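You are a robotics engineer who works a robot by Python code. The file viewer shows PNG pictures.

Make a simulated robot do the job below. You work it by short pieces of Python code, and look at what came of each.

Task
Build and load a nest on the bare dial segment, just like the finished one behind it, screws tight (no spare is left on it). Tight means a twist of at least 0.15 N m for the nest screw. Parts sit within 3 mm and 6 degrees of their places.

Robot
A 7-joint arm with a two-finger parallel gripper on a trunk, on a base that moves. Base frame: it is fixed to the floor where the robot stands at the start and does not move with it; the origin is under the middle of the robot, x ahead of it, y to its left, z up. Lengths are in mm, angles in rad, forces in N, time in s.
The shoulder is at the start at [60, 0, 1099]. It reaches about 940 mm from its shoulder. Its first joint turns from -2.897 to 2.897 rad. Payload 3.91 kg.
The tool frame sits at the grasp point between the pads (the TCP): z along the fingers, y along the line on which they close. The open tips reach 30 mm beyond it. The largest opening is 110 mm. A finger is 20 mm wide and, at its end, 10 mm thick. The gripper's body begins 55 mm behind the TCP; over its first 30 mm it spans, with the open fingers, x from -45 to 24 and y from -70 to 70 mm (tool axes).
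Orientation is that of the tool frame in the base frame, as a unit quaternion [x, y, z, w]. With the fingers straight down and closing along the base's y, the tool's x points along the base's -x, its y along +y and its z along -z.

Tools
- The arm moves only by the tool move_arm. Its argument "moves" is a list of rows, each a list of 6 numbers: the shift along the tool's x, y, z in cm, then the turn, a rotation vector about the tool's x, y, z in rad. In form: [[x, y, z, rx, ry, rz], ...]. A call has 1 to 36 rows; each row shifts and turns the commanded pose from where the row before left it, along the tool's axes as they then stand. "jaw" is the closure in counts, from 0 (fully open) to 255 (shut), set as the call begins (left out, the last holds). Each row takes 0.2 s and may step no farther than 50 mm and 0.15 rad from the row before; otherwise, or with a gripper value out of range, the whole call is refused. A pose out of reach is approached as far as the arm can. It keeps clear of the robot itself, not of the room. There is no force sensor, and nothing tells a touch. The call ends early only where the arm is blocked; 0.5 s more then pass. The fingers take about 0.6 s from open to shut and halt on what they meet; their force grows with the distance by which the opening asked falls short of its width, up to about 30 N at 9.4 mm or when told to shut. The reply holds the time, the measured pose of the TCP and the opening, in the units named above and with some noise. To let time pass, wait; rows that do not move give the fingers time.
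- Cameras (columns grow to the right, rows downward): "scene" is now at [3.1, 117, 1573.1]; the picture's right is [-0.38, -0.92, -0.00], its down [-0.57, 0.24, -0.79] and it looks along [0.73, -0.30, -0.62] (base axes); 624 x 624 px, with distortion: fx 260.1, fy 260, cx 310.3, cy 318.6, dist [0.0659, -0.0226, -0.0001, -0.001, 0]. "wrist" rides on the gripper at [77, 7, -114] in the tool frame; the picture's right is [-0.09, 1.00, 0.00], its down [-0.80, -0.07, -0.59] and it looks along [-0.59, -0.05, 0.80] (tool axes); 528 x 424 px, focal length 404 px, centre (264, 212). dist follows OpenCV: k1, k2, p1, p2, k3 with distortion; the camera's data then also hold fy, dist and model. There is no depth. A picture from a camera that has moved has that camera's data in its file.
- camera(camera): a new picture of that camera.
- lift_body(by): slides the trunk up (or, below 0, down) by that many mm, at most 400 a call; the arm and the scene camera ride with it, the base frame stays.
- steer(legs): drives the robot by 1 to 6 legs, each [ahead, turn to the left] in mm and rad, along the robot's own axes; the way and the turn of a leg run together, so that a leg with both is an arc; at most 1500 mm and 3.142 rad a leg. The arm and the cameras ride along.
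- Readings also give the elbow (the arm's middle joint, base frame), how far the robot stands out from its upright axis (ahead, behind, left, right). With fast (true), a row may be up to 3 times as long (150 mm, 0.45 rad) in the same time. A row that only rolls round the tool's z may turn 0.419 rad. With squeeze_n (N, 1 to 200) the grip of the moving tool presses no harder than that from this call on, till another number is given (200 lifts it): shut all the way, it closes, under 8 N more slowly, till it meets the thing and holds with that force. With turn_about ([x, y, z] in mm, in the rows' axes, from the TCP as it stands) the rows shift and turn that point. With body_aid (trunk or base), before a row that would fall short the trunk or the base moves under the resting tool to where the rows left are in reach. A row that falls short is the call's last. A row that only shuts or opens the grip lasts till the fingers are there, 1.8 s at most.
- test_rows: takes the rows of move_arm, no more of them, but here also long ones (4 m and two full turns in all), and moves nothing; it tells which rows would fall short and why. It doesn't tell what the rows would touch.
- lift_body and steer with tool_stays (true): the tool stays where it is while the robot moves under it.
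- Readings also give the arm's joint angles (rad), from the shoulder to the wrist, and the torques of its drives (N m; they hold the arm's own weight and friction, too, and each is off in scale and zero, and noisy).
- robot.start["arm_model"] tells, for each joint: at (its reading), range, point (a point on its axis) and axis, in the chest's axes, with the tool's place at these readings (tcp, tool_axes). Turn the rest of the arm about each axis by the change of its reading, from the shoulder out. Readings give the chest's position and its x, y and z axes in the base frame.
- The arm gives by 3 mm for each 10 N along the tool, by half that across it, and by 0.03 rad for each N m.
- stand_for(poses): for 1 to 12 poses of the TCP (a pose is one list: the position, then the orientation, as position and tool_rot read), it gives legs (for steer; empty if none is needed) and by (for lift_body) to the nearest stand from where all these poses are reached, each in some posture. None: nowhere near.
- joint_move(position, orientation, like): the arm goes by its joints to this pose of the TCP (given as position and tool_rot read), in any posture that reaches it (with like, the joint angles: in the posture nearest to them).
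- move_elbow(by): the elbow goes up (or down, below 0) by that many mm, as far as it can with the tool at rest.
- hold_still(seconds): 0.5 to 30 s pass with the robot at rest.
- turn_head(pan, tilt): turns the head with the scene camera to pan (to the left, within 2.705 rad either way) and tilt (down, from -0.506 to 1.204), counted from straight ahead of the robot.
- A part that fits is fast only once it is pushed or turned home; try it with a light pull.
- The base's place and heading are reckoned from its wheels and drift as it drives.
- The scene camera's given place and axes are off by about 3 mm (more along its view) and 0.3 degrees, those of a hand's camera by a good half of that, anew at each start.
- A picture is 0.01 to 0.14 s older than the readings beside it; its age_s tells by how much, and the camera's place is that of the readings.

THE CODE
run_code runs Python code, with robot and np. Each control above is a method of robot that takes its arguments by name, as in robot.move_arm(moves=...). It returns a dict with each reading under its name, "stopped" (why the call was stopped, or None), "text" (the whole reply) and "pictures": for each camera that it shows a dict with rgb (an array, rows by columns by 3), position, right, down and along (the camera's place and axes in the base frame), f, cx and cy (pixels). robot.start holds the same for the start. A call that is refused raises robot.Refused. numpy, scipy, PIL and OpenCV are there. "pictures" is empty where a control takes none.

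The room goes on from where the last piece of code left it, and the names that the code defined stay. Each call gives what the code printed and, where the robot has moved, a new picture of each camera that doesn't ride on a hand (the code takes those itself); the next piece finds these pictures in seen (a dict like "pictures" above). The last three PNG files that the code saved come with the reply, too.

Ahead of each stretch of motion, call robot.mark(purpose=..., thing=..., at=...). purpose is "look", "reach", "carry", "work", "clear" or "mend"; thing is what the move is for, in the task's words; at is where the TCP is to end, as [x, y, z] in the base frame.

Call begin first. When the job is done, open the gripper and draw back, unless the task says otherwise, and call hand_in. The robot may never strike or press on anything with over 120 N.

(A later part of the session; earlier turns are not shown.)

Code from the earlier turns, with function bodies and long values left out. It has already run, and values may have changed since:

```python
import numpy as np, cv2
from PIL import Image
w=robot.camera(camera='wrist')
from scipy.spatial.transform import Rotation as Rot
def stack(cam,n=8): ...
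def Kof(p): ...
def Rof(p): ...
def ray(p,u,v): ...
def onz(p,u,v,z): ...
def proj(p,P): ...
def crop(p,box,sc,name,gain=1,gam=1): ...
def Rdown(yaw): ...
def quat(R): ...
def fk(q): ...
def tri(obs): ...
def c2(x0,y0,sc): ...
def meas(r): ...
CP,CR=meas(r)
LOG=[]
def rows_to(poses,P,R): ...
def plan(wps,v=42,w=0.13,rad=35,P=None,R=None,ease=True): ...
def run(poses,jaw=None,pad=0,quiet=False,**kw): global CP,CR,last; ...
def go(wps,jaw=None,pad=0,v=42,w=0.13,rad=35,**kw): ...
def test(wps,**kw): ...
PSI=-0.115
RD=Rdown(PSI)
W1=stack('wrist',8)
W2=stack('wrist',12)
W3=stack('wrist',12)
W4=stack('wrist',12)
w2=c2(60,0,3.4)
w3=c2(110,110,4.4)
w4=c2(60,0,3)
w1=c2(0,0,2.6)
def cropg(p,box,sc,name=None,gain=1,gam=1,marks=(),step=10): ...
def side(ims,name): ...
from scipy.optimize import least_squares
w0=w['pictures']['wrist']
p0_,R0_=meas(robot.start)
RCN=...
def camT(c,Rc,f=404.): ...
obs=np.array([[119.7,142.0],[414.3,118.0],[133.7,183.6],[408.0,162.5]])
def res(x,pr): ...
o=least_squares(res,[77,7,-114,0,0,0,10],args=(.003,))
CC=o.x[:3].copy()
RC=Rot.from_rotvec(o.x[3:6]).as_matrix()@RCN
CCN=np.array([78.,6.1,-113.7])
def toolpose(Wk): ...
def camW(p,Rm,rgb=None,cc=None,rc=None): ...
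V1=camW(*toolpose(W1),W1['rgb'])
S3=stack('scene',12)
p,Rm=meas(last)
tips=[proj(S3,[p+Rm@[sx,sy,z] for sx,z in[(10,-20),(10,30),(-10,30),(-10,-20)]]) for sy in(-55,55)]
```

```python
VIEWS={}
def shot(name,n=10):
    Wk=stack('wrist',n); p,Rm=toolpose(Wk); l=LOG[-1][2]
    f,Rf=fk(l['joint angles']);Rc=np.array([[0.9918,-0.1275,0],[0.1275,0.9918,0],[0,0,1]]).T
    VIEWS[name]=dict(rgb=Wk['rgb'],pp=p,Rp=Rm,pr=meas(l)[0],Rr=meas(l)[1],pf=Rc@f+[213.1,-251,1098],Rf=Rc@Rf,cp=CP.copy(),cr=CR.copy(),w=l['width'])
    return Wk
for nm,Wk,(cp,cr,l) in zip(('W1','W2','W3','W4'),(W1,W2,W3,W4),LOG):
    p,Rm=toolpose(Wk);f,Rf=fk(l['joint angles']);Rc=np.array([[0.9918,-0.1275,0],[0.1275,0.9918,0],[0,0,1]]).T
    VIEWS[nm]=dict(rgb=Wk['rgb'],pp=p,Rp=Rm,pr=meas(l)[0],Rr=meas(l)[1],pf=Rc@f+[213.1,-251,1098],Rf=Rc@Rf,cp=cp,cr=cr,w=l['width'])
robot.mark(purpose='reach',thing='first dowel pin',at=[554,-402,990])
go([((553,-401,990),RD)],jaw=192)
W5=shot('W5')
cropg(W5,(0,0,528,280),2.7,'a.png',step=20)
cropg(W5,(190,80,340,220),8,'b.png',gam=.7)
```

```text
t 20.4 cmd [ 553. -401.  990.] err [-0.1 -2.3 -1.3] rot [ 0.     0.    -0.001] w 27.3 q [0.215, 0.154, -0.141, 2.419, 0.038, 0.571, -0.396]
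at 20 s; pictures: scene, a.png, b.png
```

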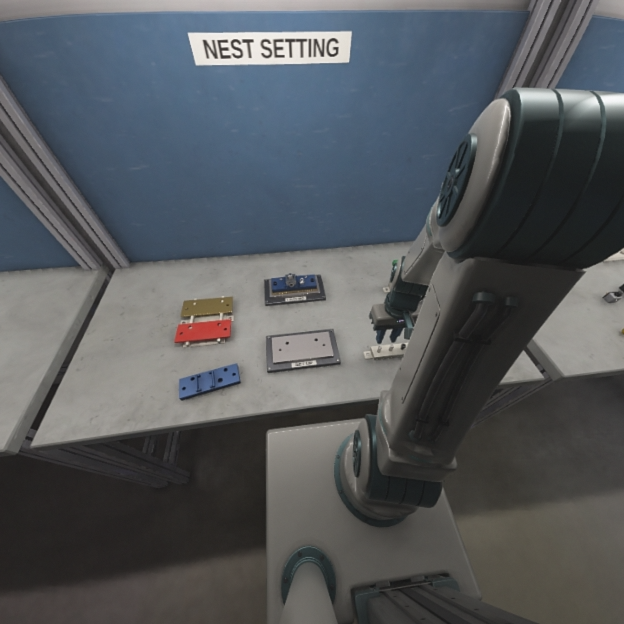

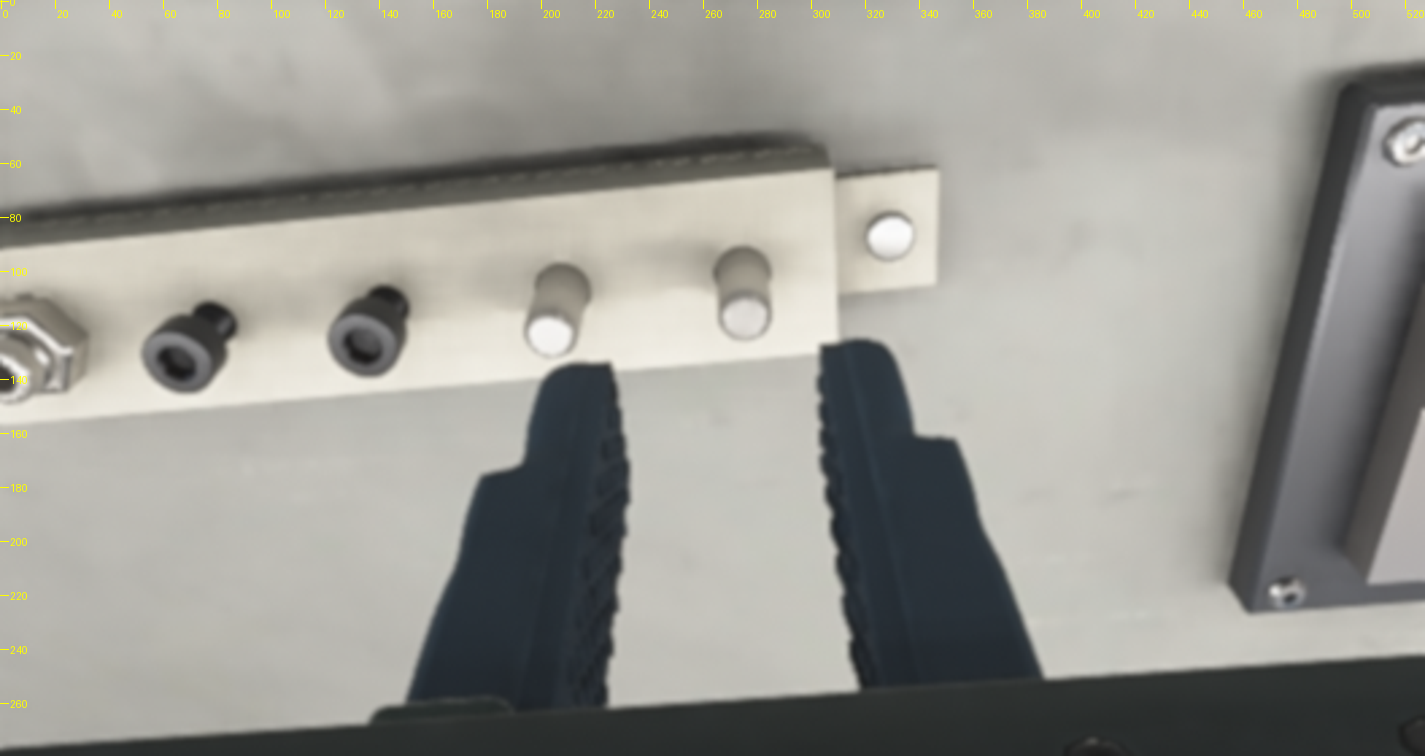

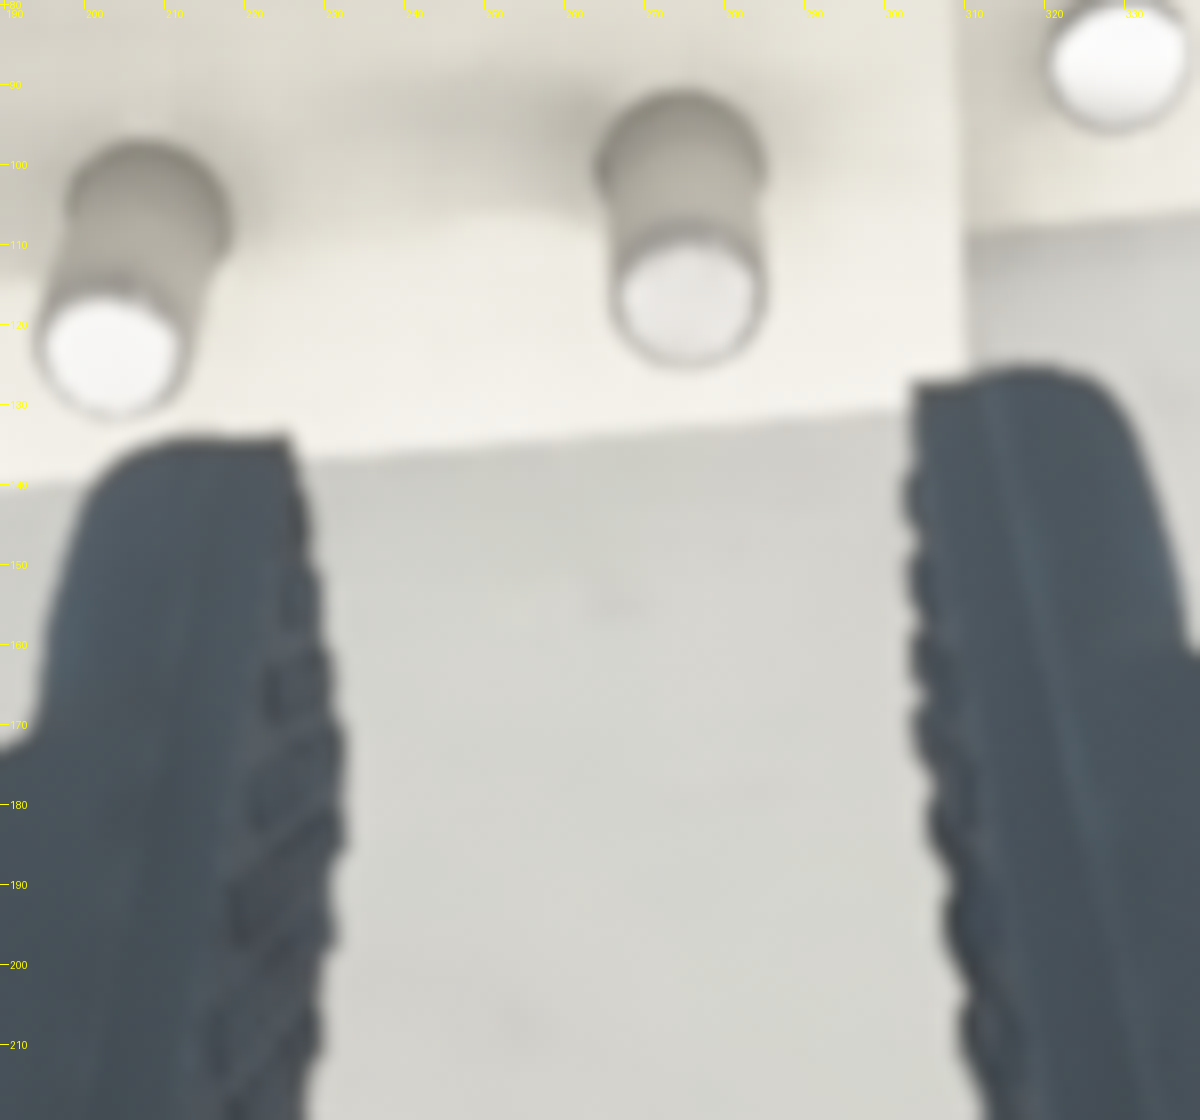

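```python
w5=c2(0,0,2.7)
OBS={}
def ob(view,conv,d,s=0.5):
    for k,xy in d.items(): OBS[(view,k)]=(np.array(conv(*xy) if conv else xy,float),s)
ob('W1',None,dict(pin1=(410.3,17.8),pin2=(345,24.3)),.4)
ob('W1',w1,dict(sc1=(731,77),sc2=(570,94),rackc=(1111,104),tabc=(1188,50)),.6)
ob('W5',None,dict(pin1=(275.6,116.9),pin2=(203.4,123.3)),.4)
ob('W5',w5,dict(sc1=(365,343),sc2=(178,359),tabc=(937,285),segbolt=(1287,591),segBR=(1366,583),baseBR=(1249,612)),.7)
ob('W4',w4,dict(dL=(1077,293),dR=(597,336),sL=(1227,159),sR=(470,232),segbolt=(362,497),segBR=(397,477),baseBR=(339,525)),.6)
FA=dict(segc=((160,117),(179,150)),shimc=((213,180),(238,210)),nestc=((215,240),(248,298)),nestb=((237,214),(270,249)),nestback=((308,560),(328,608)),scrR=((315,399),(357,461)),scrL=((1137,323),(1274,388)),dowR=((469,495),(520,548)),dowL=((987,451),(1102,505)),hex=((534,366),(608,453)),plung=((796,454),(904,574)),bodyc=((663,304),(760,407)),bodyc2=((909,281),(1025,388)),bodyc3=((688,520),(777,603)),bodyc4=((910,500),(1018,586)),wall=((625,236),(706,310)),wall2=((935,206),(1053,287)),bolt=((93,43),(101,58)),port=((779,220),(882,305)))
ob('W2',w2,{'f_'+k:v[0] for k,v in FA.items()},.6);ob('W3',w3,{'f_'+k:v[1] for k,v in FA.items()},.6)
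FING=[(109.8,1,-1,119.7,142.0),(109.8,1,1,414.3,118.0),(109.8,-1,-1,133.7,183.6),(109.8,-1,1,408.0,162.5),(27.25,1,-1,225.6,133.5),(27.25,1,1,303.2,127.0)]
FLAT=[['dL','dR','sL','sR','segBR','f_segc'],['pin1','pin2'],['sc1','sc2'],['f_scrR','f_scrL'],['f_dowR','f_dowL'],['f_bodyc','f_bodyc2','f_bodyc3','f_bodyc4'],['f_nestc','f_nestback']]
DIST=[(('sL','sR'),('f_scrL','f_scrR')),(('dL','dR'),('f_dowL','f_dowR'))]
PTS={}
def pj(cc,rc,p,Rm,P):
    c=rc@(Rm.T@(P-p)-cc); return np.array([263.5+404.4*c[0]/c[2],211.5+404.4*c[1]/c[2]])
def bundle(show=True):
    global CC,RC,HW,G0,GT,GR
    from scipy.sparse import lil_matrix
    vs=[v for v in VIEWS if any(k[0]==v for k in OBS)]
    cnt={}
    for v,k in OBS: cnt[k]=cnt.get(k,0)+1
    fl=set(sum(FLAT,[]))
    ks=[k for k in cnt if cnt[k]>1 or k in fl]
    for k in ks:
        if k not in PTS:
            v=[v for v,kk in OBS if kk==k][0]; PTS[k]=onz(camW(VIEWS[v]['pp'],VIEWS[v]['Rp']),*OBS[(v,k)][0],915)
    x0=np.r_[CC,Rot.from_matrix(RC@RCN.T).as_rotvec(),9.5,1.1,np.zeros(6),np.zeros(6*len(vs)),np.concatenate([PTS[k] for k in ks])]
    C0=np.array([620,-250,1000.]);rv=lambda a:Rot.from_rotvec(a).as_matrix()
    oo=[(v,k) for v,k in OBS if k in ks]
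    def unpack(x):
        po={v:(VIEWS[v]['pp']+x[14+6*i:17+6*i],rv(x[17+6*i:20+6*i])@VIEWS[v]['Rp']) for i,v in enumerate(vs)}
        n=14+6*len(vs); return x[:3],rv(x[3:6])@RCN,po,{k:x[n+3*i:n+3*i+3] for i,k in enumerate(ks)}
    def f(x):
        cc,rc,po,P=unpack(x); r=[(cc-CCN)/3,x[3:6]/.004,[(x[6]-9.5)/.5,(x[7]-1)/1],x[8:11]/3,x[11:14]/.005]
        for w_,sx,sy,u,v in FING: r.append((pj(cc,rc,np.zeros(3),np.eye(3),np.array([sx*x[6],sy*(w_/2+x[7]),30]))-[u,v])/.4)
        Gm=rv(x[11:14])
        for v in vs:
            V=VIEWS[v];p,Rm=po[v];rd=lambda A:Rot.from_matrix(Rm@A.T).as_rotvec()
            r+=[(p-V['pp'])/.6,(p-V['pr'])/.5,rd(V['Rp'])/.002,rd(V['Rr'])/.002]
            if not V.get('load'): r+=[(p-(Gm@(V['cp']-C0)+C0+x[8:11]))/.6,rd(Gm@V['cr'])/.002]
        for g in FLAT:
            g=[k for k in g if k in P]
            for k in g[1:]: r.append([(P[k][2]-P[g[0]][2])/.1])
        for (a,b),(c,d) in DIST: r.append([(np.linalg.norm(P[a]-P[b])-np.linalg.norm(P[c]-P[d]))/.2])
        for v,k in oo: r.append((pj(cc,rc,*po[v],P[k])-OBS[(v,k)][0])/OBS[(v,k)][1])
        return np.concatenate(r)
    o=least_squares(f,x0,x_scale='jac',loss='soft_l1',f_scale=2,max_nfev=30)
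    CC,RC,po,P=unpack(o.x);PTS.update(P);HW,G0=o.x[6:8];GT,GR=o.x[8:11],o.x[11:14]
    for v in vs: VIEWS[v]['p'],VIEWS[v]['R']=po[v]
    if show:
        print('cam',CC.round(2),o.x[3:6].round(4),'hw,g0',HW.round(2),G0.round(2),'G',GT.round(2),GR.round(4),'cost',round(o.cost,1))
        for v in vs: print(v,'true-cmd',(po[v][0]-VIEWS[v]['cp']).round(2),Rot.from_matrix(po[v][1]@VIEWS[v]['cr'].T).as_rotvec().round(4),'true-read',(po[v][0]-VIEWS[v]['pr']).round(2),'true-fk',(po[v][0]-VIEWS[v]['pf']).round(2))
        e=o.fun[-2*len(oo):].reshape(-1,2); print('big',[(q,x.round(1).tolist()) for q,x in zip(oo,e) if abs(x).max()>2])
def cam(v):
    V=VIEWS[v]; return camW(V.get('p',(V['pp']+V['pr'])/2),V.get('R',V['Rp']),V['rgb'])
bundle()
for k,v in PTS.items(): print(k,v.round(1))
print(np.linalg.norm(PTS['sL']-PTS['sR']),np.linalg.norm(PTS['dL']-PTS['dR']))
```

```text
cam [  74.12    5.64 -111.43] [-0.0058  0.0016  0.0007] hw,g0 9.44 0.9 G [-0.05 -1.02 -1.18] [-0.0027  0.0006 -0.0018] cost 40.8
W1 true-cmd [ 0.22 -0.71 -0.94] [-0.0034  0.0018 -0.0033] true-read [-0.78 -0.21  0.16] true-fk [-0.47  0.81  0.61]
W2 true-cmd [ 1.27 -1.52 -0.84] [-0.0035  0.0009 -0.0024] true-read [ 0.67 -0.02 -0.54] true-fk [0.33 0.84 0.06]
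W3 true-cmd [-1.1  -0.59 -1.64] [-0.0034  0.0009 -0.0026] true-read [-0.5  -0.39 -0.34] true-fk [-0.15  1.67 -0.23]
W4 true-cmd [-0.65 -0.83 -0.81] [-0.0031  0.0006 -0.0026] true-read [ 0.35  0.27 -0.11] true-fk [-0.28  1.5   1.13]
W5 true-cmd [-0.39 -1.92 -1.04] [-0.0021 -0.0002 -0.0013] true-read [-0.29  0.38  0.26] true-fk [-0.54  0.37  0.32]
big [(('W3', 'f_bodyc2'), [0.2, -2.4])]
pin1 [ 555.7 -399.   918.9]
pin2 [ 551.8 -433.5  918.9]
sc1 [ 547.8 -467.9  915.7]
sc2 [ 543.9 -502.5  915.7]
tabc [ 570.7 -361.5  885. ]
segbolt [ 661.7 -286.8  891.3]
segBR [ 653.6 -274.4  901.9]
baseBR [ 668.  -294.4  889.7]
dL [ 642.6 -142.9  901.9]
dR [ 632.8 -229.7  901.9]
sL [ 623.9 -118.5  901.9]
sR [ 609.5 -247.5  901.9]
f_segc [ 818.6 -292.8  901.9]
f_shimc [ 829.6 -288.4  901.4]
f_nestc [ 834.9 -285.2  918.5]
f_nestb [ 834.5 -284.7  905.9]
f_nestback [ 891.7 -292.1  918.5]
f_scrR [ 860.  -276.2  926.3]
f_scrL [ 874.  -147.1  926.3]
f_dowR [ 883.2 -258.2  922.6]
f_dowL [ 892.8 -171.3  922.6]
f_hex [ 857.9 -238.2  937.4]
f_plung [ 871.2 -201.6  956.1]
f_bodyc [ 852.4 -216.8  939.5]
f_bodyc2 [ 856.3 -181.9  939.5]
f_bodyc3 [ 887.  -220.5  939.5]
f_bodyc4 [ 890.6 -185.9  939.5]
f_wall [ 845.2 -221.8  926.2]
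f_wall2 [ 849.6 -176.   928.6]
f_bolt [ 807.7 -303.9  888.8]
f_port [ 846.1 -198.6  931.2]
129.79353130345586 87.40175642786016
at 20 s; pictures: none, as the robot has not moved
```

```python
C5=cam('W5')
def zline(C,xy,uv):
    r=ray(C,*uv);o=C['position'];t=(np.array(xy)-o[:2])@r[:2]/(r[:2]@r[:2]);return o+r*t
print('rack top',zline(C5,PTS['pin1'][:2],(274.6,101.3)),zline(C5,PTS['pin2'][:2],(207.8,107.3)))
def dia(C,P,px): return px*((P-C['position'])@C['along'])/C['f']
print(dia(C5,PTS['pin1'],19.6),dia(cam('W4'),PTS['dR'],18.5))
robot.mark(purpose='reach',thing='first dowel pin',at=[555.7,-399,936])
go([((556,-397.4,960),RD),((556,-397.4,937),RD)],v=25,rad=10)
W6=shot('W6')
cropg(W6,(0,60,528,280),2.7,'a.png',step=20)
cropg(W6,(190,100,340,220),8,'b.png',gam=.7,marks=[proj(cam('W6'),PTS['pin1'])])
```

```text
rack top [ 555.70039485 -399.09164001  898.69811073] [ 551.73299795 -433.62996429  898.91618289]
9.294729540523852 10.245991146575523
t 21.6 cmd [ 556.  -397.4  937. ] err [-0.5 -2.8  0.3] rot [-0.002  0.    -0.001] w 27.3 q [0.229, 0.302, -0.115, 2.45, 0.08, 0.394, -0.422]
at 22 s; pictures: scene, a.png, b.png
```

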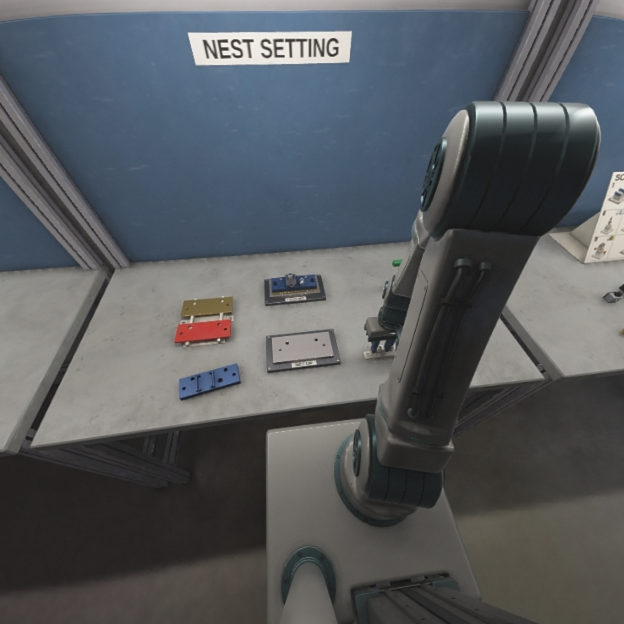

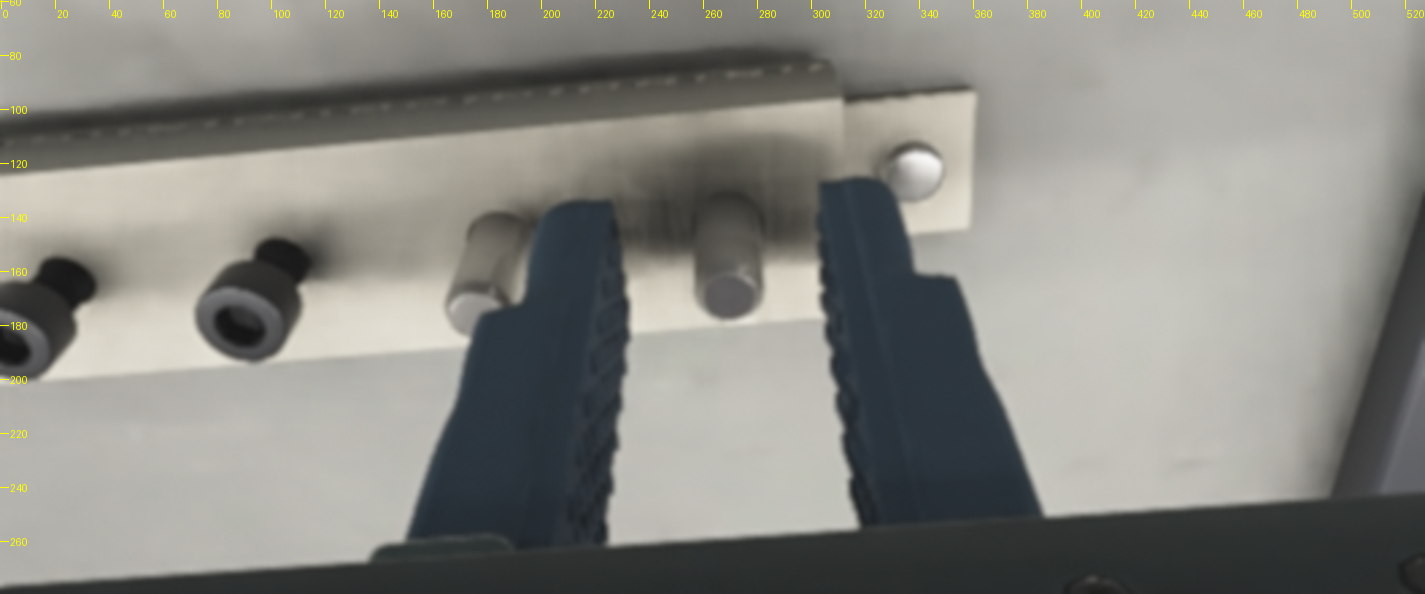

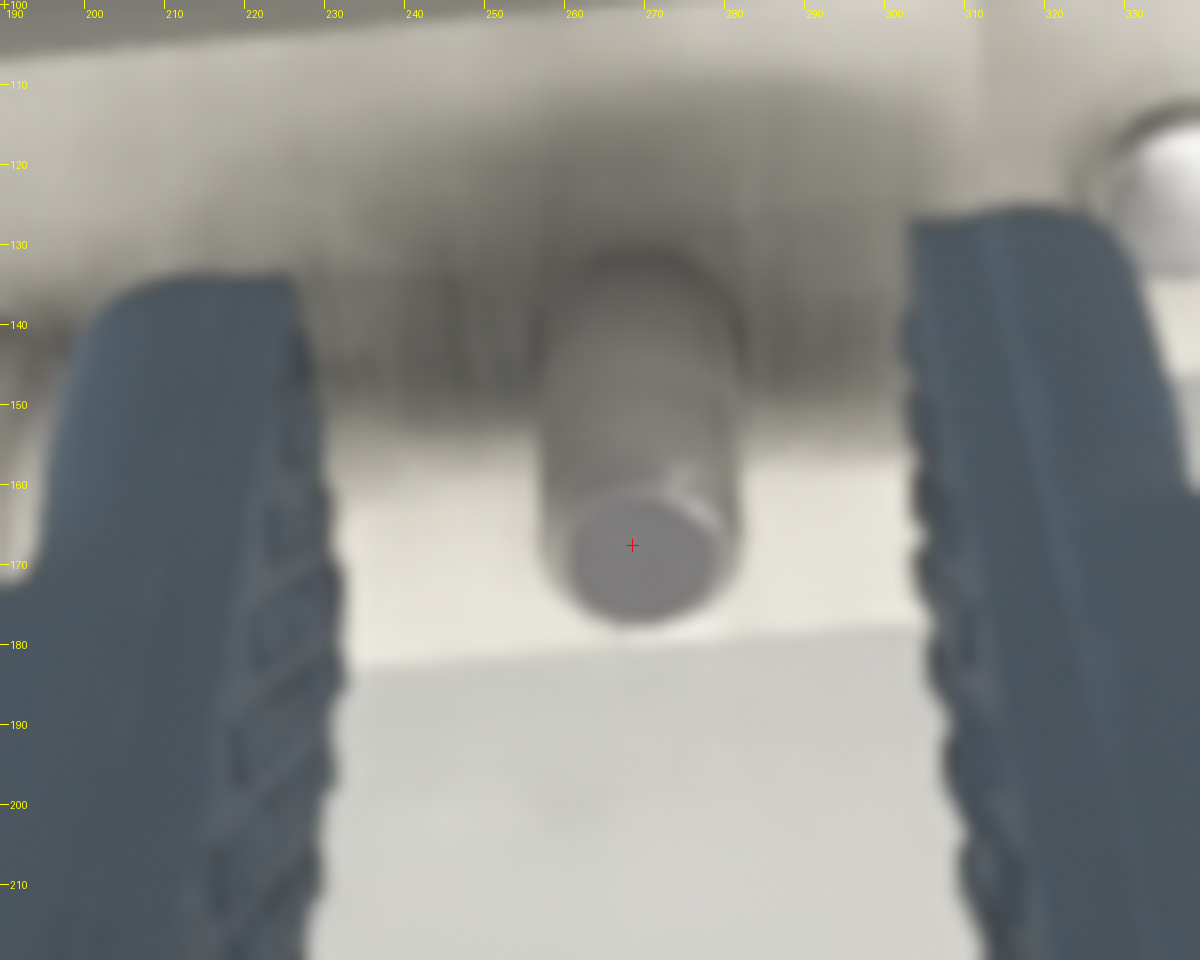

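```python
w6=c2(0,60,2.7)
ob('W6',None,dict(pin1=(269.7,169.4)),.4)
ob('W6',w6,dict(sc1=(239,324),tabc=(970,227),tabc0=(976,91),rackc0=(843,97)),.6)
ob('W5',w5,dict(tabc0=(938,168),rackc0=(834,167)),.6)
FLAT.append(['tabc','tabc0'])
bundle()
V=VIEWS['W6'];print('pin top in tool',V['R'].T@(PTS['pin1']-V['p']))
for k in('pin1','pin2','sc1','sc2','dL','dR','sL','sR','tabc','rackc0'):print(k,PTS[k].round(1))
print(dia(cam('W6'),PTS['pin1'],25.3))
```

```text
cam [  75.57    5.26 -111.86] [ 0.0008 -0.0013  0.    ] hw,g0 9.52 1.17 G [-0.04 -1.24 -1.03] [-0.0029  0.0003 -0.0016] cost 28.6
W1 true-cmd [ 0.22 -0.66 -0.88] [-0.0033  0.0017 -0.0034] true-read [-0.78 -0.16  0.22] true-fk [-0.48  0.87  0.67]
W2 true-cmd [ 0.71 -1.57 -0.7 ] [-0.0038  0.0012 -0.002 ] true-read [ 0.11 -0.07 -0.4 ] true-fk [-0.23  0.79  0.19]
W3 true-cmd [-0.61 -0.64 -1.27] [-0.0032  0.0002 -0.0028] true-read [-0.01 -0.44  0.03] true-fk [0.34 1.62 0.14]
W4 true-cmd [-0.63 -1.19 -0.91] [-0.0038  0.0005 -0.0026] true-read [ 0.37 -0.09 -0.21] true-fk [-0.26  1.14  1.03]
W5 true-cmd [-0.35 -1.57 -0.67] [-0.0017 -0.0004 -0.0009] true-read [-0.25  0.73  0.63] true-fk [-0.5   0.72  0.7 ]
W6 true-cmd [-0.23 -2.17 -0.6 ] [-0.003  -0.0001 -0.0017] true-read [ 0.27  0.63 -0.9 ] true-fk [0.06 0.77 0.64]
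big []
pin top in tool [-0.08647714  1.08833472 17.02047563]
pin1 [ 556.  -398.6  919.4]
pin2 [ 552.1 -433.2  919.4]
sc1 [ 548.  -467.7  916.6]
sc2 [ 544.1 -502.2  916.6]
dL [ 641.4 -144.   905.2]
dR [ 631.9 -229.6  905.2]
sL [ 622.9 -119.9  905.2]
sR [ 608.9 -247.1  905.2]
tabc [ 571.6 -360.5  884.1]
rackc0 [ 540.4 -378.6  896.4]
9.302025526989404
at 22 s; pictures: none, as the robot has not moved
```

```python
robot.mark(purpose='reach',thing='first dowel pin',at=[556,-398.6,936.4])
run([(CP+RD@[0,0.9,0],RD)],jaw=255,pad=2)
W7=shot('W7')
robot.mark(purpose='carry',thing='first dowel pin',at=[641.4,-144,965])
go([(CP+[0,0,28],RD)],v=20)
W8=shot('W8')
side([cropg(W7,(220,80,320,200),7,gam=.7),cropg(W8,(220,80,320,200),7,gam=.7)],'a.png')
```

```text
t 22.6 cmd [ 556.1 -396.5  937. ] err [-1.4 -2.1  1.1] rot [-0.002  0.    -0.001] w 8.8 q [0.225, 0.3, -0.115, 2.452, 0.08, 0.394, -0.419]  
t 23.6 cmd [ 556.1 -396.5  965. ] err [-0.2 -1.  -0.3] rot [-0.002  0.    -0.001] w 8.8 q [0.209, 0.222, -0.131, 2.436, 0.054, 0.487, -0.394]
at 24 s; pictures: scene, a.png
```

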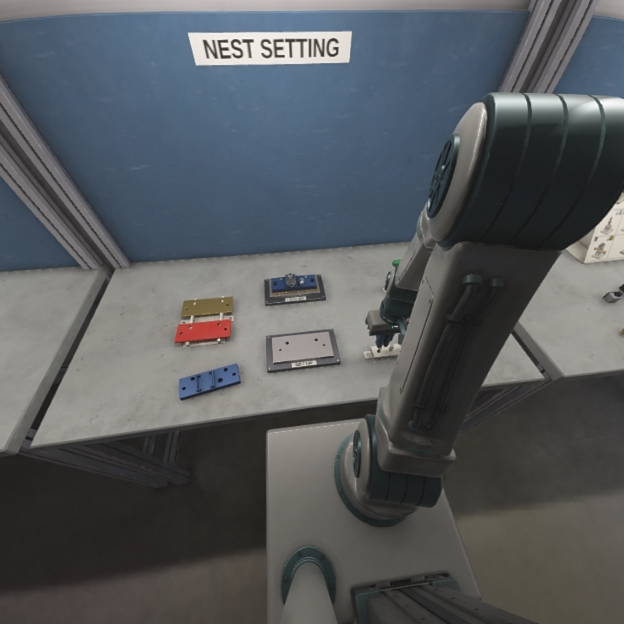

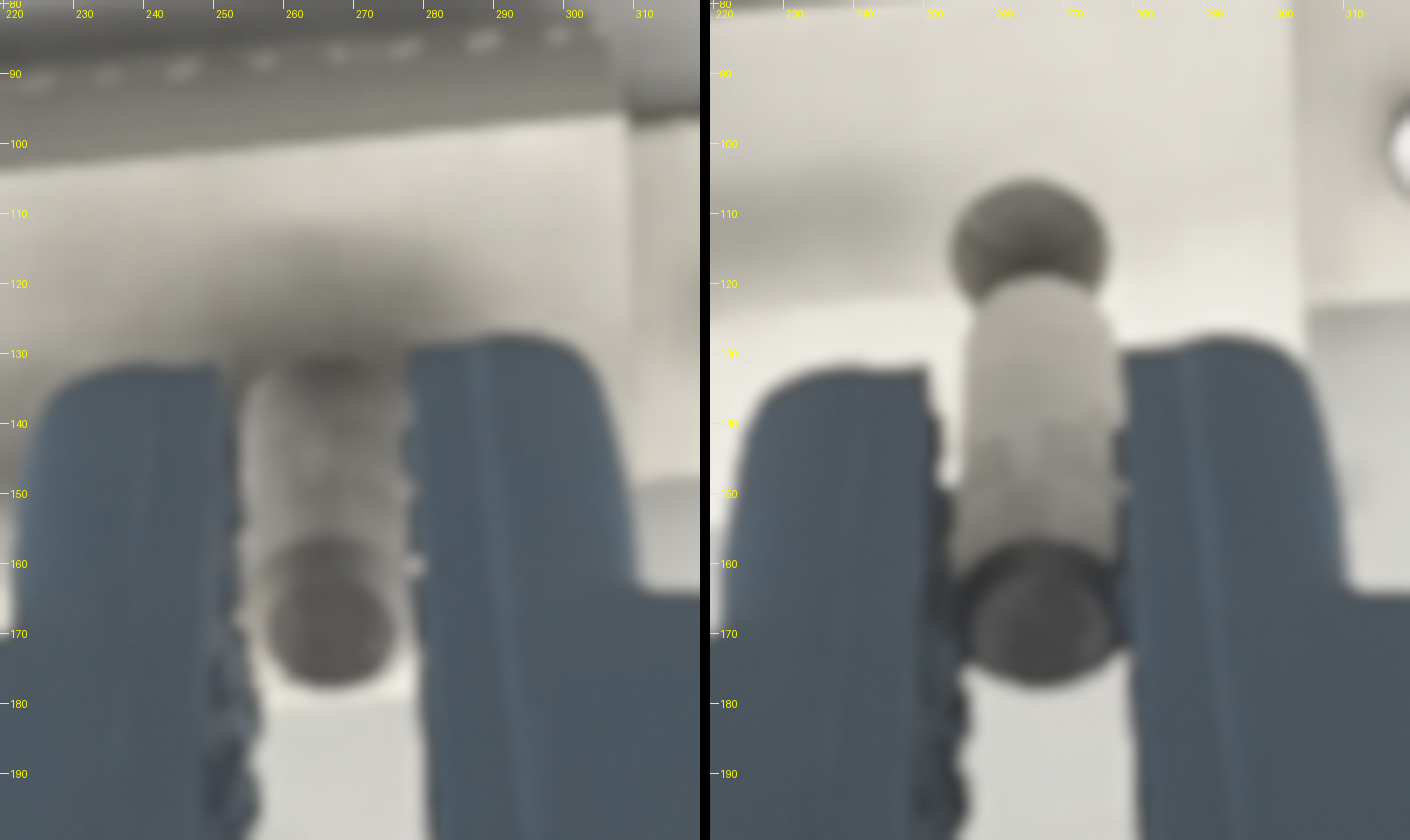

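```python
from scipy.ndimage import map_coordinates,gaussian_filter1d
def gray(a): return a@np.array([.3,.55,.15])
def fitcirc(C,P,r,sign=1,arc=None,dr=1.6,ch=None,it=3,fixr=False):
    # sign=+1: darker inside. arc: (centre angle, half width) in the base plane
    g=gray(C['rgb']) if ch is None else C['rgb']@np.array(ch); P=np.array(P,float).copy()
    an=np.linspace(0,2*np.pi,72,endpoint=False) if arc is None else arc[0]+np.linspace(-arc[1],arc[1],48)
    for k in range(it):
        rs=np.linspace(r-dr,r+dr,65);E=[];Wt=[]
        for a in an:
            d=np.array([np.cos(a),np.sin(a),0]);uv=proj(C,P+rs[:,None]*d)
            s=map_coordinates(g,[uv[:,1],uv[:,0]],order=3 if False else 1,mode='nearest');ds=sign*gaussian_filter1d(s,.3/(rs[1]-rs[0]),order=1,mode='nearest')
            i=np.argmax(ds)
            if 2<i<62: E.append(P[:2]+rs[i]*d[:2]);Wt.append(ds[i])
        E=np.array(E);Wt=np.array(Wt);Wt=np.minimum(Wt/np.median(Wt),1)
        o=least_squares(lambda x:(np.linalg.norm(E-x[:2],axis=1)-(r if fixr else x[2]))*Wt,[*P[:2],r],loss='cauchy',f_scale=.12)
        P[:2]=o.x[:2]
        if not fixr:r=o.x[2]
    return P,r,np.median(abs(o.fun))
def circ(C,P,r,n=40):
    a=np.linspace(0,2*np.pi,n+1);return proj(C,np.array(P)+r*np.c_[np.cos(a),np.sin(a),0*a])
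def autoob(v,k,r,s=.25,P=None,**kw):
    C=cam(v);P,r,e=fitcirc(C,PTS[k] if P is None else P,r,**kw);uv=proj(C,P)[0];OBS[(v,k)]=(uv,s);print(v,k,P.round(2),'dia',round(2*r,2),'e',round(e,2),uv.round(1));return circ(C,P,r)
for k,r_ in dict(dL=5,dR=5,sL=4,sR=4).items(): autoob('W4',k,r_)
go([((590,-320,982),RD),((641.6,-142.6,975),RD),((641.6,-142.6,967),RD)],rad=20)
W9=shot('W9');C=cam('W9')
cropg(W9,(0,0,528,280),2.7,'a.png',step=20,marks=[circ(C,PTS[k],r_) for k,r_ in dict(dL=5,dR=5,sL=4,sR=4).items()])
```

```text
W4 dL [ 641.56 -144.05  905.2 ] dia 9.9 e 0.04 [418.4  97.4]
W4 dR [ 632.04 -229.57  905.2 ] dia 9.93 e 0.04 [258.6 111.7]
W4 sL [ 623.13 -119.84  905.2 ] dia 7.59 e 0.05 [468.6  52.9]
W4 sR [ 609.16 -247.2   905.2 ] dia 7.61 e 0.05 [216.2  77.3]
t 25.6 cmd [ 641.6 -142.6  967. ] err [-0.2 -0.6 -2.9] rot [-0.006  0.004 -0.003] w 8.8 q [-0.393, 0.349, 0.038, 2.218, -0.028, 0.578, 0.443]
at 26 s; pictures: scene, a.png
```

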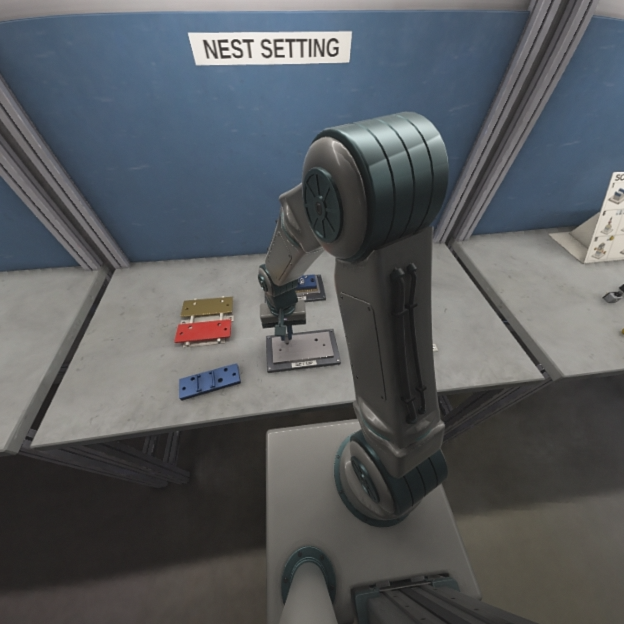

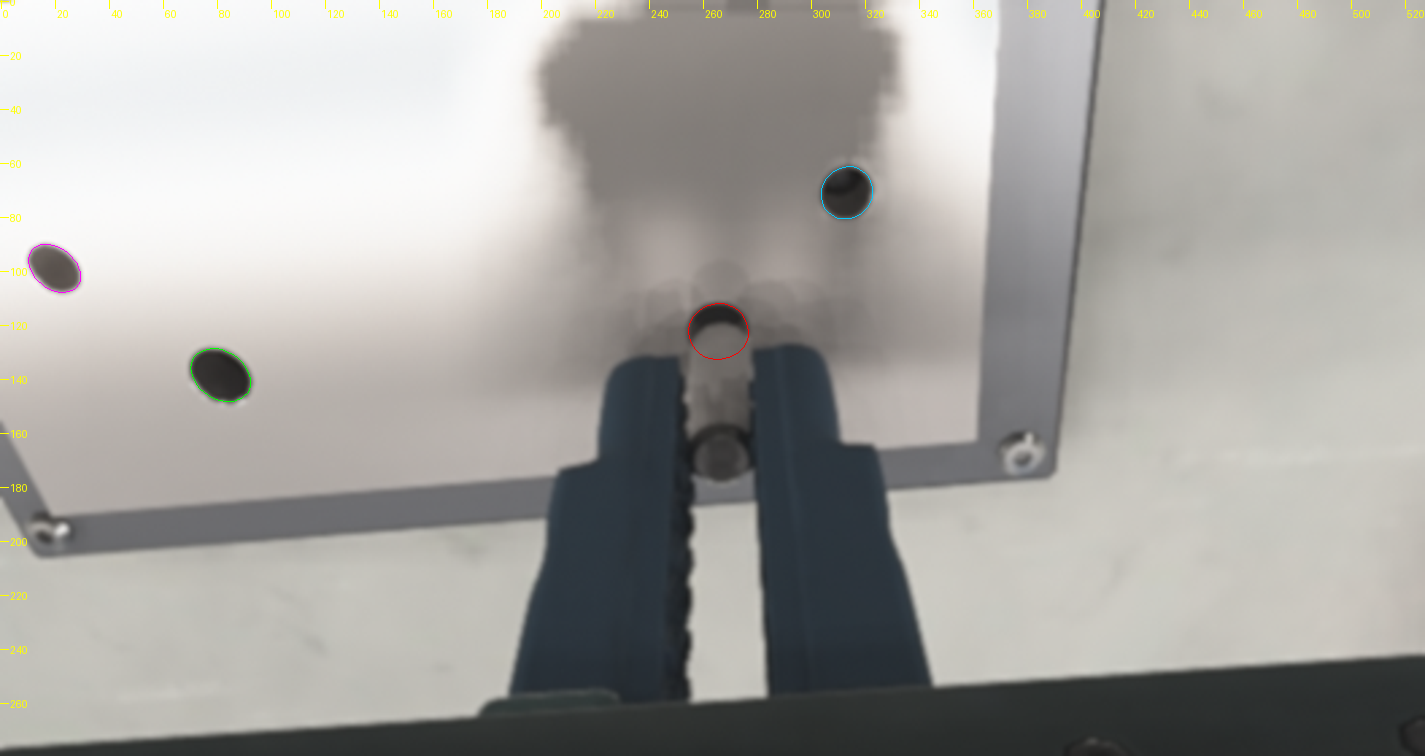

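```python
for k,r_ in dict(dR=5,sL=3.8,sR=3.8).items(): autoob('W9',k,r_)
autoob('W9','dL',4.96,s=.5,arc=(np.pi+PSI,1.1),fixr=True,dr=1.0)
ob('W9',w5,dict(baseBR=(36,557),segBL=(978,441)),.8)
FLAT[0].append('segBL')
PTS['rh1']=np.array([556,-398.6,896.5]);FLAT.append(['rackc0','rh1'])
autoob('W8','rh1',5.3,s=.4,arc=(np.pi+PSI,1.9))
cropg(W8,(0,40,400,240),3.5,'b.png',step=20)
bundle()
for k in('pin1','rh1','dL','dR','sL','sR','f_dowL'):print(k,PTS[k].round(2))
print(np.linalg.norm(PTS['sL']-PTS['sR']),np.linalg.norm(PTS['dL']-PTS['dR']))
def tcam(v): 
    C=camW(np.zeros(3),np.eye(3),VIEWS[v]['rgb']);return C
V=VIEWS['W9'];print('hole in tool',V['R'].T@(PTS['dL']-V['p']))
T=tcam('W9')
print('top',fitcirc(T,[0,0,17],3.5,sign=-1,dr=.8), onz(T,266.8,169.5,17))
for z in(46,47,48,49,50): print(z,fitcirc(tcam('W9'),[0,0,z],3.7,sign=-1,arc=(0,.9),fixr=True,dr=2))
cropg(W9,(235,95,300,185),11,'a.png',gam=.7,marks=[circ(T,[0,0,17],3.6),circ(T,[0,0,19],4.65),circ(T,[0,0,47],4.65),circ(T,[0,0,49],3.6),circ(cam('W9'),PTS['dL'],4.96)])
```

```text
W9 dR [ 631.94 -229.64  905.2 ] dia 9.95 e 0.05 [ 81.2 138.7]
W9 sL [ 622.88 -119.92  905.2 ] dia 7.78 e 0.0 [313.2  71. ]
W9 sR [ 608.9  -247.18  905.2 ] dia 7.74 e 0.05 [19.7 99. ]
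W9 dL [ 641.31 -144.09  905.2 ] dia 9.92 e 0.03 [265.5 122.2]
W8 rh1 [ 556.52 -398.15  896.5 ] dia 10.62 e 0.01 [265.1 116.1]
cam [  75.61    5.2  -111.85] [ 0.001  -0.0016 -0.0001] hw,g0 9.52 1.17 G [-0.15 -1.12 -1.12] [-0.0033  0.0006 -0.0016] cost 34.9
W1 true-cmd [ 0.18 -0.62 -0.88] [-0.0034  0.0018 -0.0034] true-read [-0.82 -0.12  0.22] true-fk [-0.51  0.9   0.67]
W2 true-cmd [ 0.67 -1.53 -0.75] [-0.004   0.0013 -0.0021] true-read [ 0.07 -0.03 -0.45] true-fk [-0.27  0.83  0.15]
W3 true-cmd [-0.62 -0.61 -1.32] [-0.0033  0.0002 -0.0028] true-read [-0.02 -0.41 -0.02] true-fk [0.33 1.65 0.1 ]
W4 true-cmd [-0.66 -1.2  -0.91] [-0.004   0.0006 -0.0026] true-read [ 0.34 -0.1  -0.21] true-fk [-0.29  1.13  1.03]
W5 true-cmd [-0.39 -1.53 -0.65] [-0.0018 -0.0003 -0.0009] true-read [-0.29  0.77  0.65] true-fk [-0.54  0.76  0.71]
W6 true-cmd [-0.26 -2.12 -0.6 ] [-0.0032 -0.     -0.0017] true-read [ 0.24  0.68 -0.9 ] true-fk [0.03 0.82 0.64]
W8 true-cmd [-0.51 -0.96 -0.29] [-0.003   0.0004 -0.0013] true-read [-0.31  0.04  0.01] true-fk [-0.46  1.7   1.04]
W9 true-cmd [-0.32 -1.01 -2.23] [-0.0043  0.0021 -0.0023] true-read [-0.12 -0.41  0.67] true-fk [-1.05  1.63  0.73]
big []
pin1 [ 555.96 -398.51  919.37]
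rh1 [ 556.69 -398.2   896.33]
dL [ 641.44 -144.11  905.42]
dR [ 632.   -229.58  905.42]
sL [ 623.02 -119.94  905.42]
sR [ 609.04 -247.16  905.42]
f_dowL [ 890.08 -171.47  928.32]
127.99245052515771 85.98559477626297
hole in tool [-0.31630031 -0.21695073 59.35194701]
top (array([-1.63019672e-01,  1.50874118e-02,  1.70000000e+01]), np.float64(3.636809098086084), np.float64(0.046254311565600226)) [-0.06884063  0.03308354 17.        ]
46 (array([ 3.30658318,  0.38017193, 46.        ]), 3.7, np.float64(0.06623508041934517))
47 (array([ 2.87201627,  0.38961998, 47.        ]), 3.7, np.float64(0.06251173041077934))
48 (array([ 2.44146476,  0.36381898, 48.        ]), 3.7, np.float64(0.0670064965464443))
49 (array([ 2.00407099,  0.33620973, 49.        ]), 3.7, np.float64(0.08518907924943625))
50 (array([ 1.57511422,  0.30574358, 50.        ]), 3.7, np.float64(0.06487405556733483))
at 26 s; pictures: b.png, a.png
```

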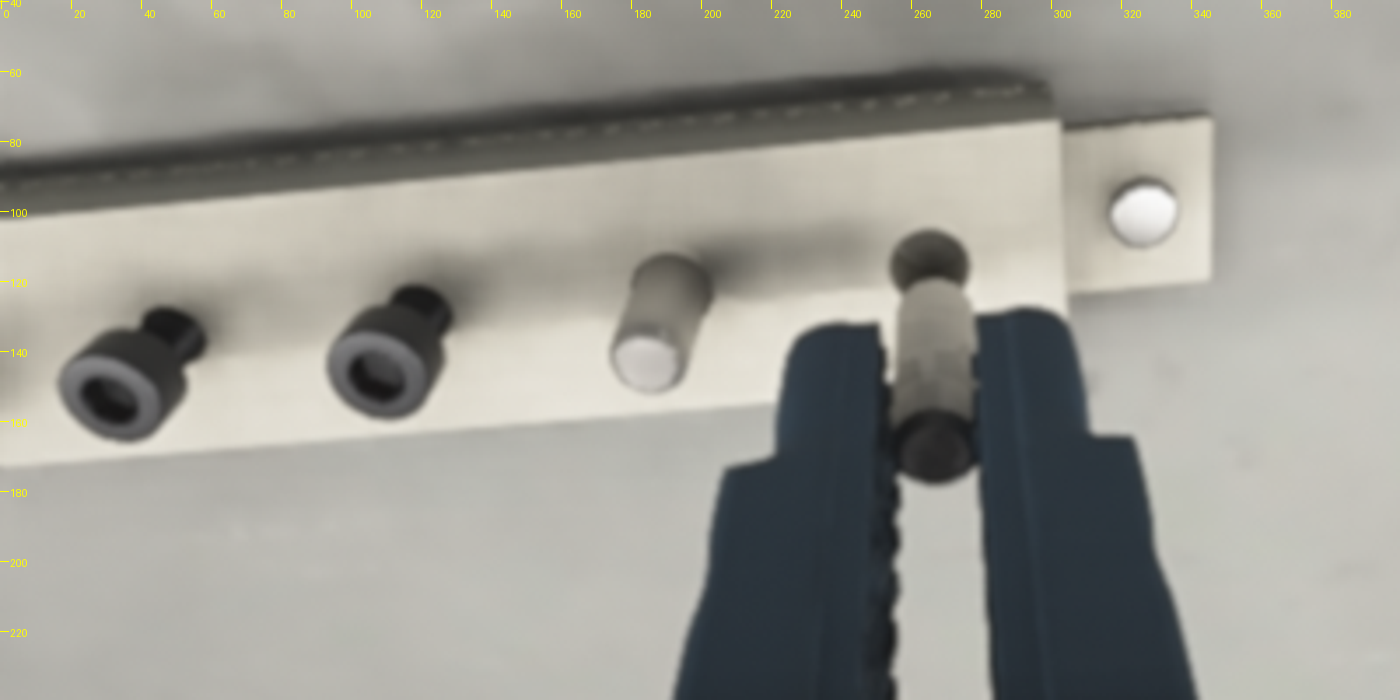

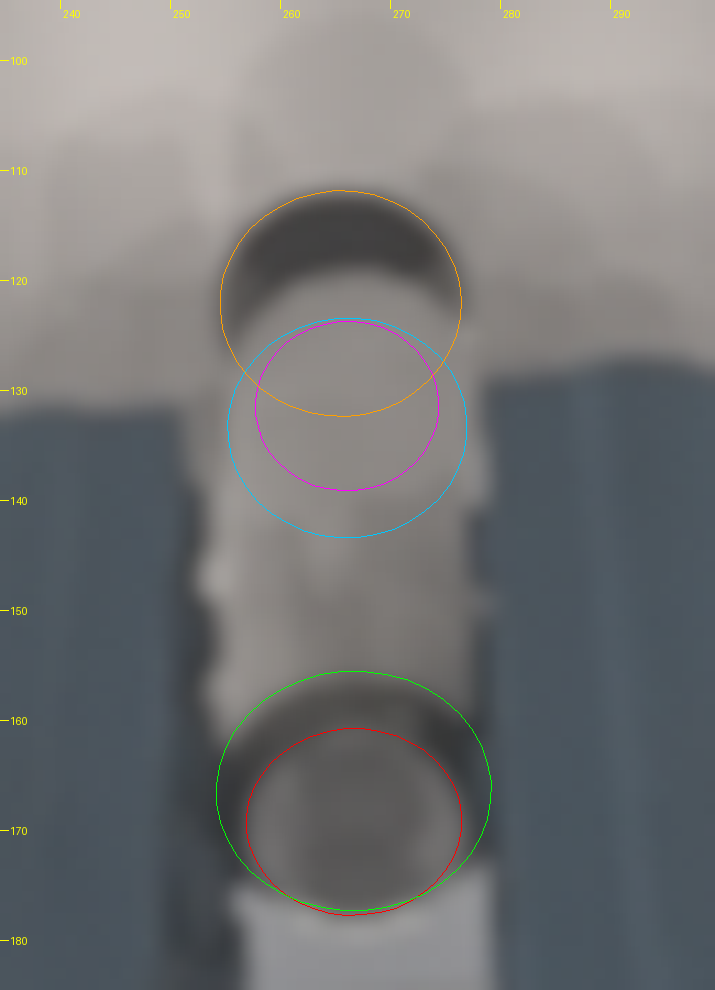

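```python
robot.mark(purpose='carry',thing='first dowel pin into the segment',at=[641.6,-144.3,944.5])
P0=CP+RD@[-0.55,-0.45,0]
run([(P0+[0,0,-z],RD) for z in(3,6,9,12)])
W10=shot('W10');V=VIEWS['W10'];print('z',V['pp'][2],V['pr'][2],V['pf'][2],'cmd',CP[2])
C=cam('W10');T=tcam('W10')
cropg(W10,(235,95,300,185),11,'a.png',gam=.7,marks=[circ(T,[0,0,17],3.6),circ(C,PTS['dL'],4.96)])
print(last['joint torques'],LOG[-2][2]['joint torques'])
```

```text
t 26.6 cmd [ 642.1 -143.1  955. ] err [-0.2 -2.6  0. ] rot [-0.006  0.006 -0.001] w 8.8 q [-0.391, 0.374, 0.038, 2.224, -0.028, 0.55, 0.44]  
z 953.3517243194235 955.0 953.053705213787 cmd 955.0
[0.93, -13.96, 0.88, -5.46, 0.1, -0.22, -0.02] [0.26, -13.98, 1.11, -4.24, 0.14, -0.02, 0.02]
at 27 s; pictures: scene, a.png
```

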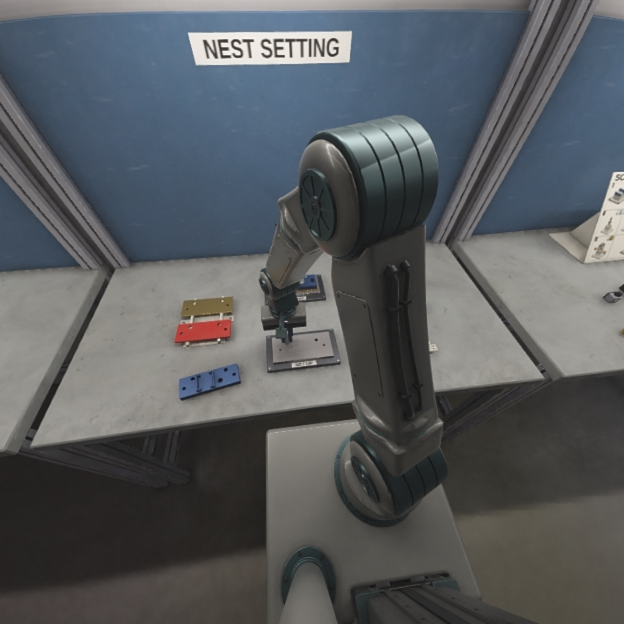

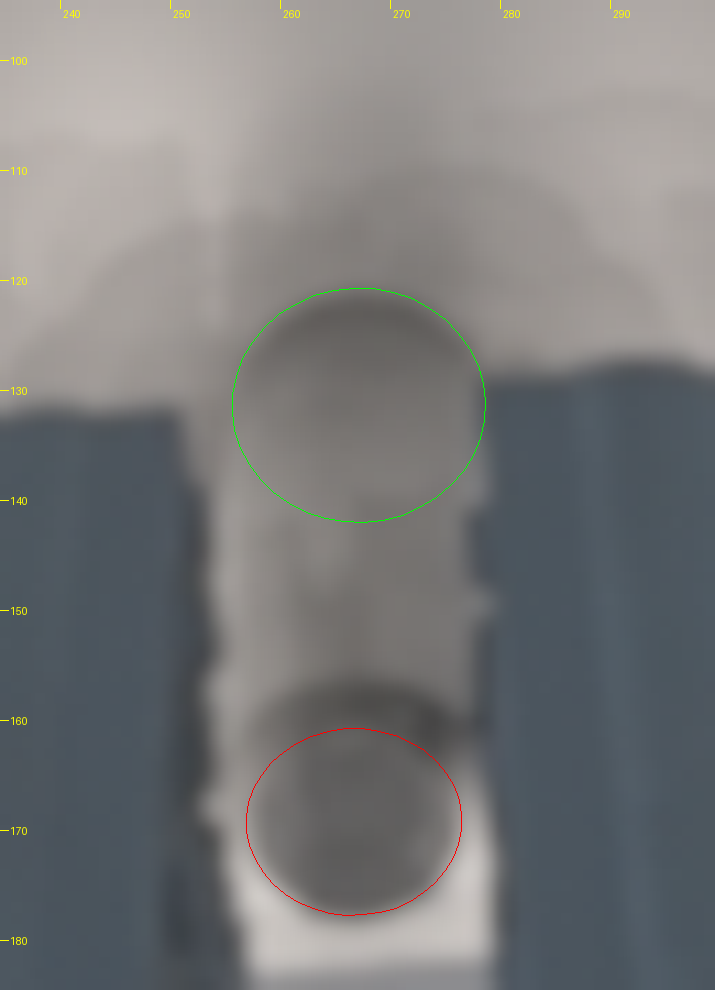

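```python
def locate(v,ks,show=True):
    # pose of view v from known points, with the readings as priors
    V=VIEWS[v];p0=(V['pp']+V['pr'])/2;R0=V['Rp']
    def f(x):
        p=p0+x[:3];Rm=Rot.from_rotvec(x[3:]).as_matrix()@R0
        return np.concatenate([x[:3]/.6,x[3:]/.002]+[(pj(CC,RC,p,Rm,PTS[k])-OBS[(v,k)][0])/OBS[(v,k)][1] for k in ks])
    o=least_squares(f,np.zeros(6),x_scale=[1,1,1,.003,.003,.003]);V['p']=p0+o.x[:3];V['R']=Rot.from_rotvec(o.x[3:]).as_matrix()@R0
    if show: print(v,'true',V['p'].round(2),'true-cmd',(V['p']-V['cp']).round(2),Rot.from_matrix(V['R']@V['cr'].T).as_rotvec().round(4),'res',o.fun[6:].round(1))
def segloc(v,ks):
    for k in ks: autoob(v,k,5 if k[0]=='d' else 3.85)
    locate(v,ks)
segloc('W10',['dR','sL'])
run([(P0+[0,0,-z],RD) for z in(16,19,21.5,23)])
W11=shot('W11');segloc('W11',['dR','sL']);print(last['joint torques'])
C=cam('W11');T=tcam('W11')
cropg(W11,(235,95,300,185),11,'a.png',gam=.7,marks=[circ(T,[0,0,17],3.6),circ(C,PTS['dL'],4.96)])
```

```text
W10 dR [ 632.46 -229.74  905.42] dia 9.93 e 0.05 [ 73.9 149.2]
W10 sL [ 623.4  -119.91  905.42] dia 7.81 e 0.01 [317.8  79.1]
W10 true [ 641.42 -144.4   953.94] true-cmd [-0.67 -1.29 -1.06] [-0.0038  0.0055 -0.0016] res [ 0.  -0.2 -0.   0. ]
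t 27.7 cmd [ 642.1 -143.1  944. ] err [-0.9 -1.8  2.3] rot [-0.004  0.004 -0.001] w 8.8 q [-0.393, 0.394, 0.037, 2.225, -0.028, 0.529, 0.442]  
W11 dR [ 631.97 -229.83  905.42] dia 9.96 e 0.05 [ 66.5 157.1]
W11 sL [ 623.02 -120.09  905.42] dia 7.82 e 0.01 [318.9  85.2]
W11 true [ 641.4  -144.13  946.71] true-cmd [-0.7  -1.02  2.71] [-0.0026  0.0024 -0.0017] res [ 0.1  0.  -0.  -0. ]
[0.3, -9.93, 0.4, -3.86, -0.06, -0.82, 0.04]
at 28 s; pictures: scene, a.png
```

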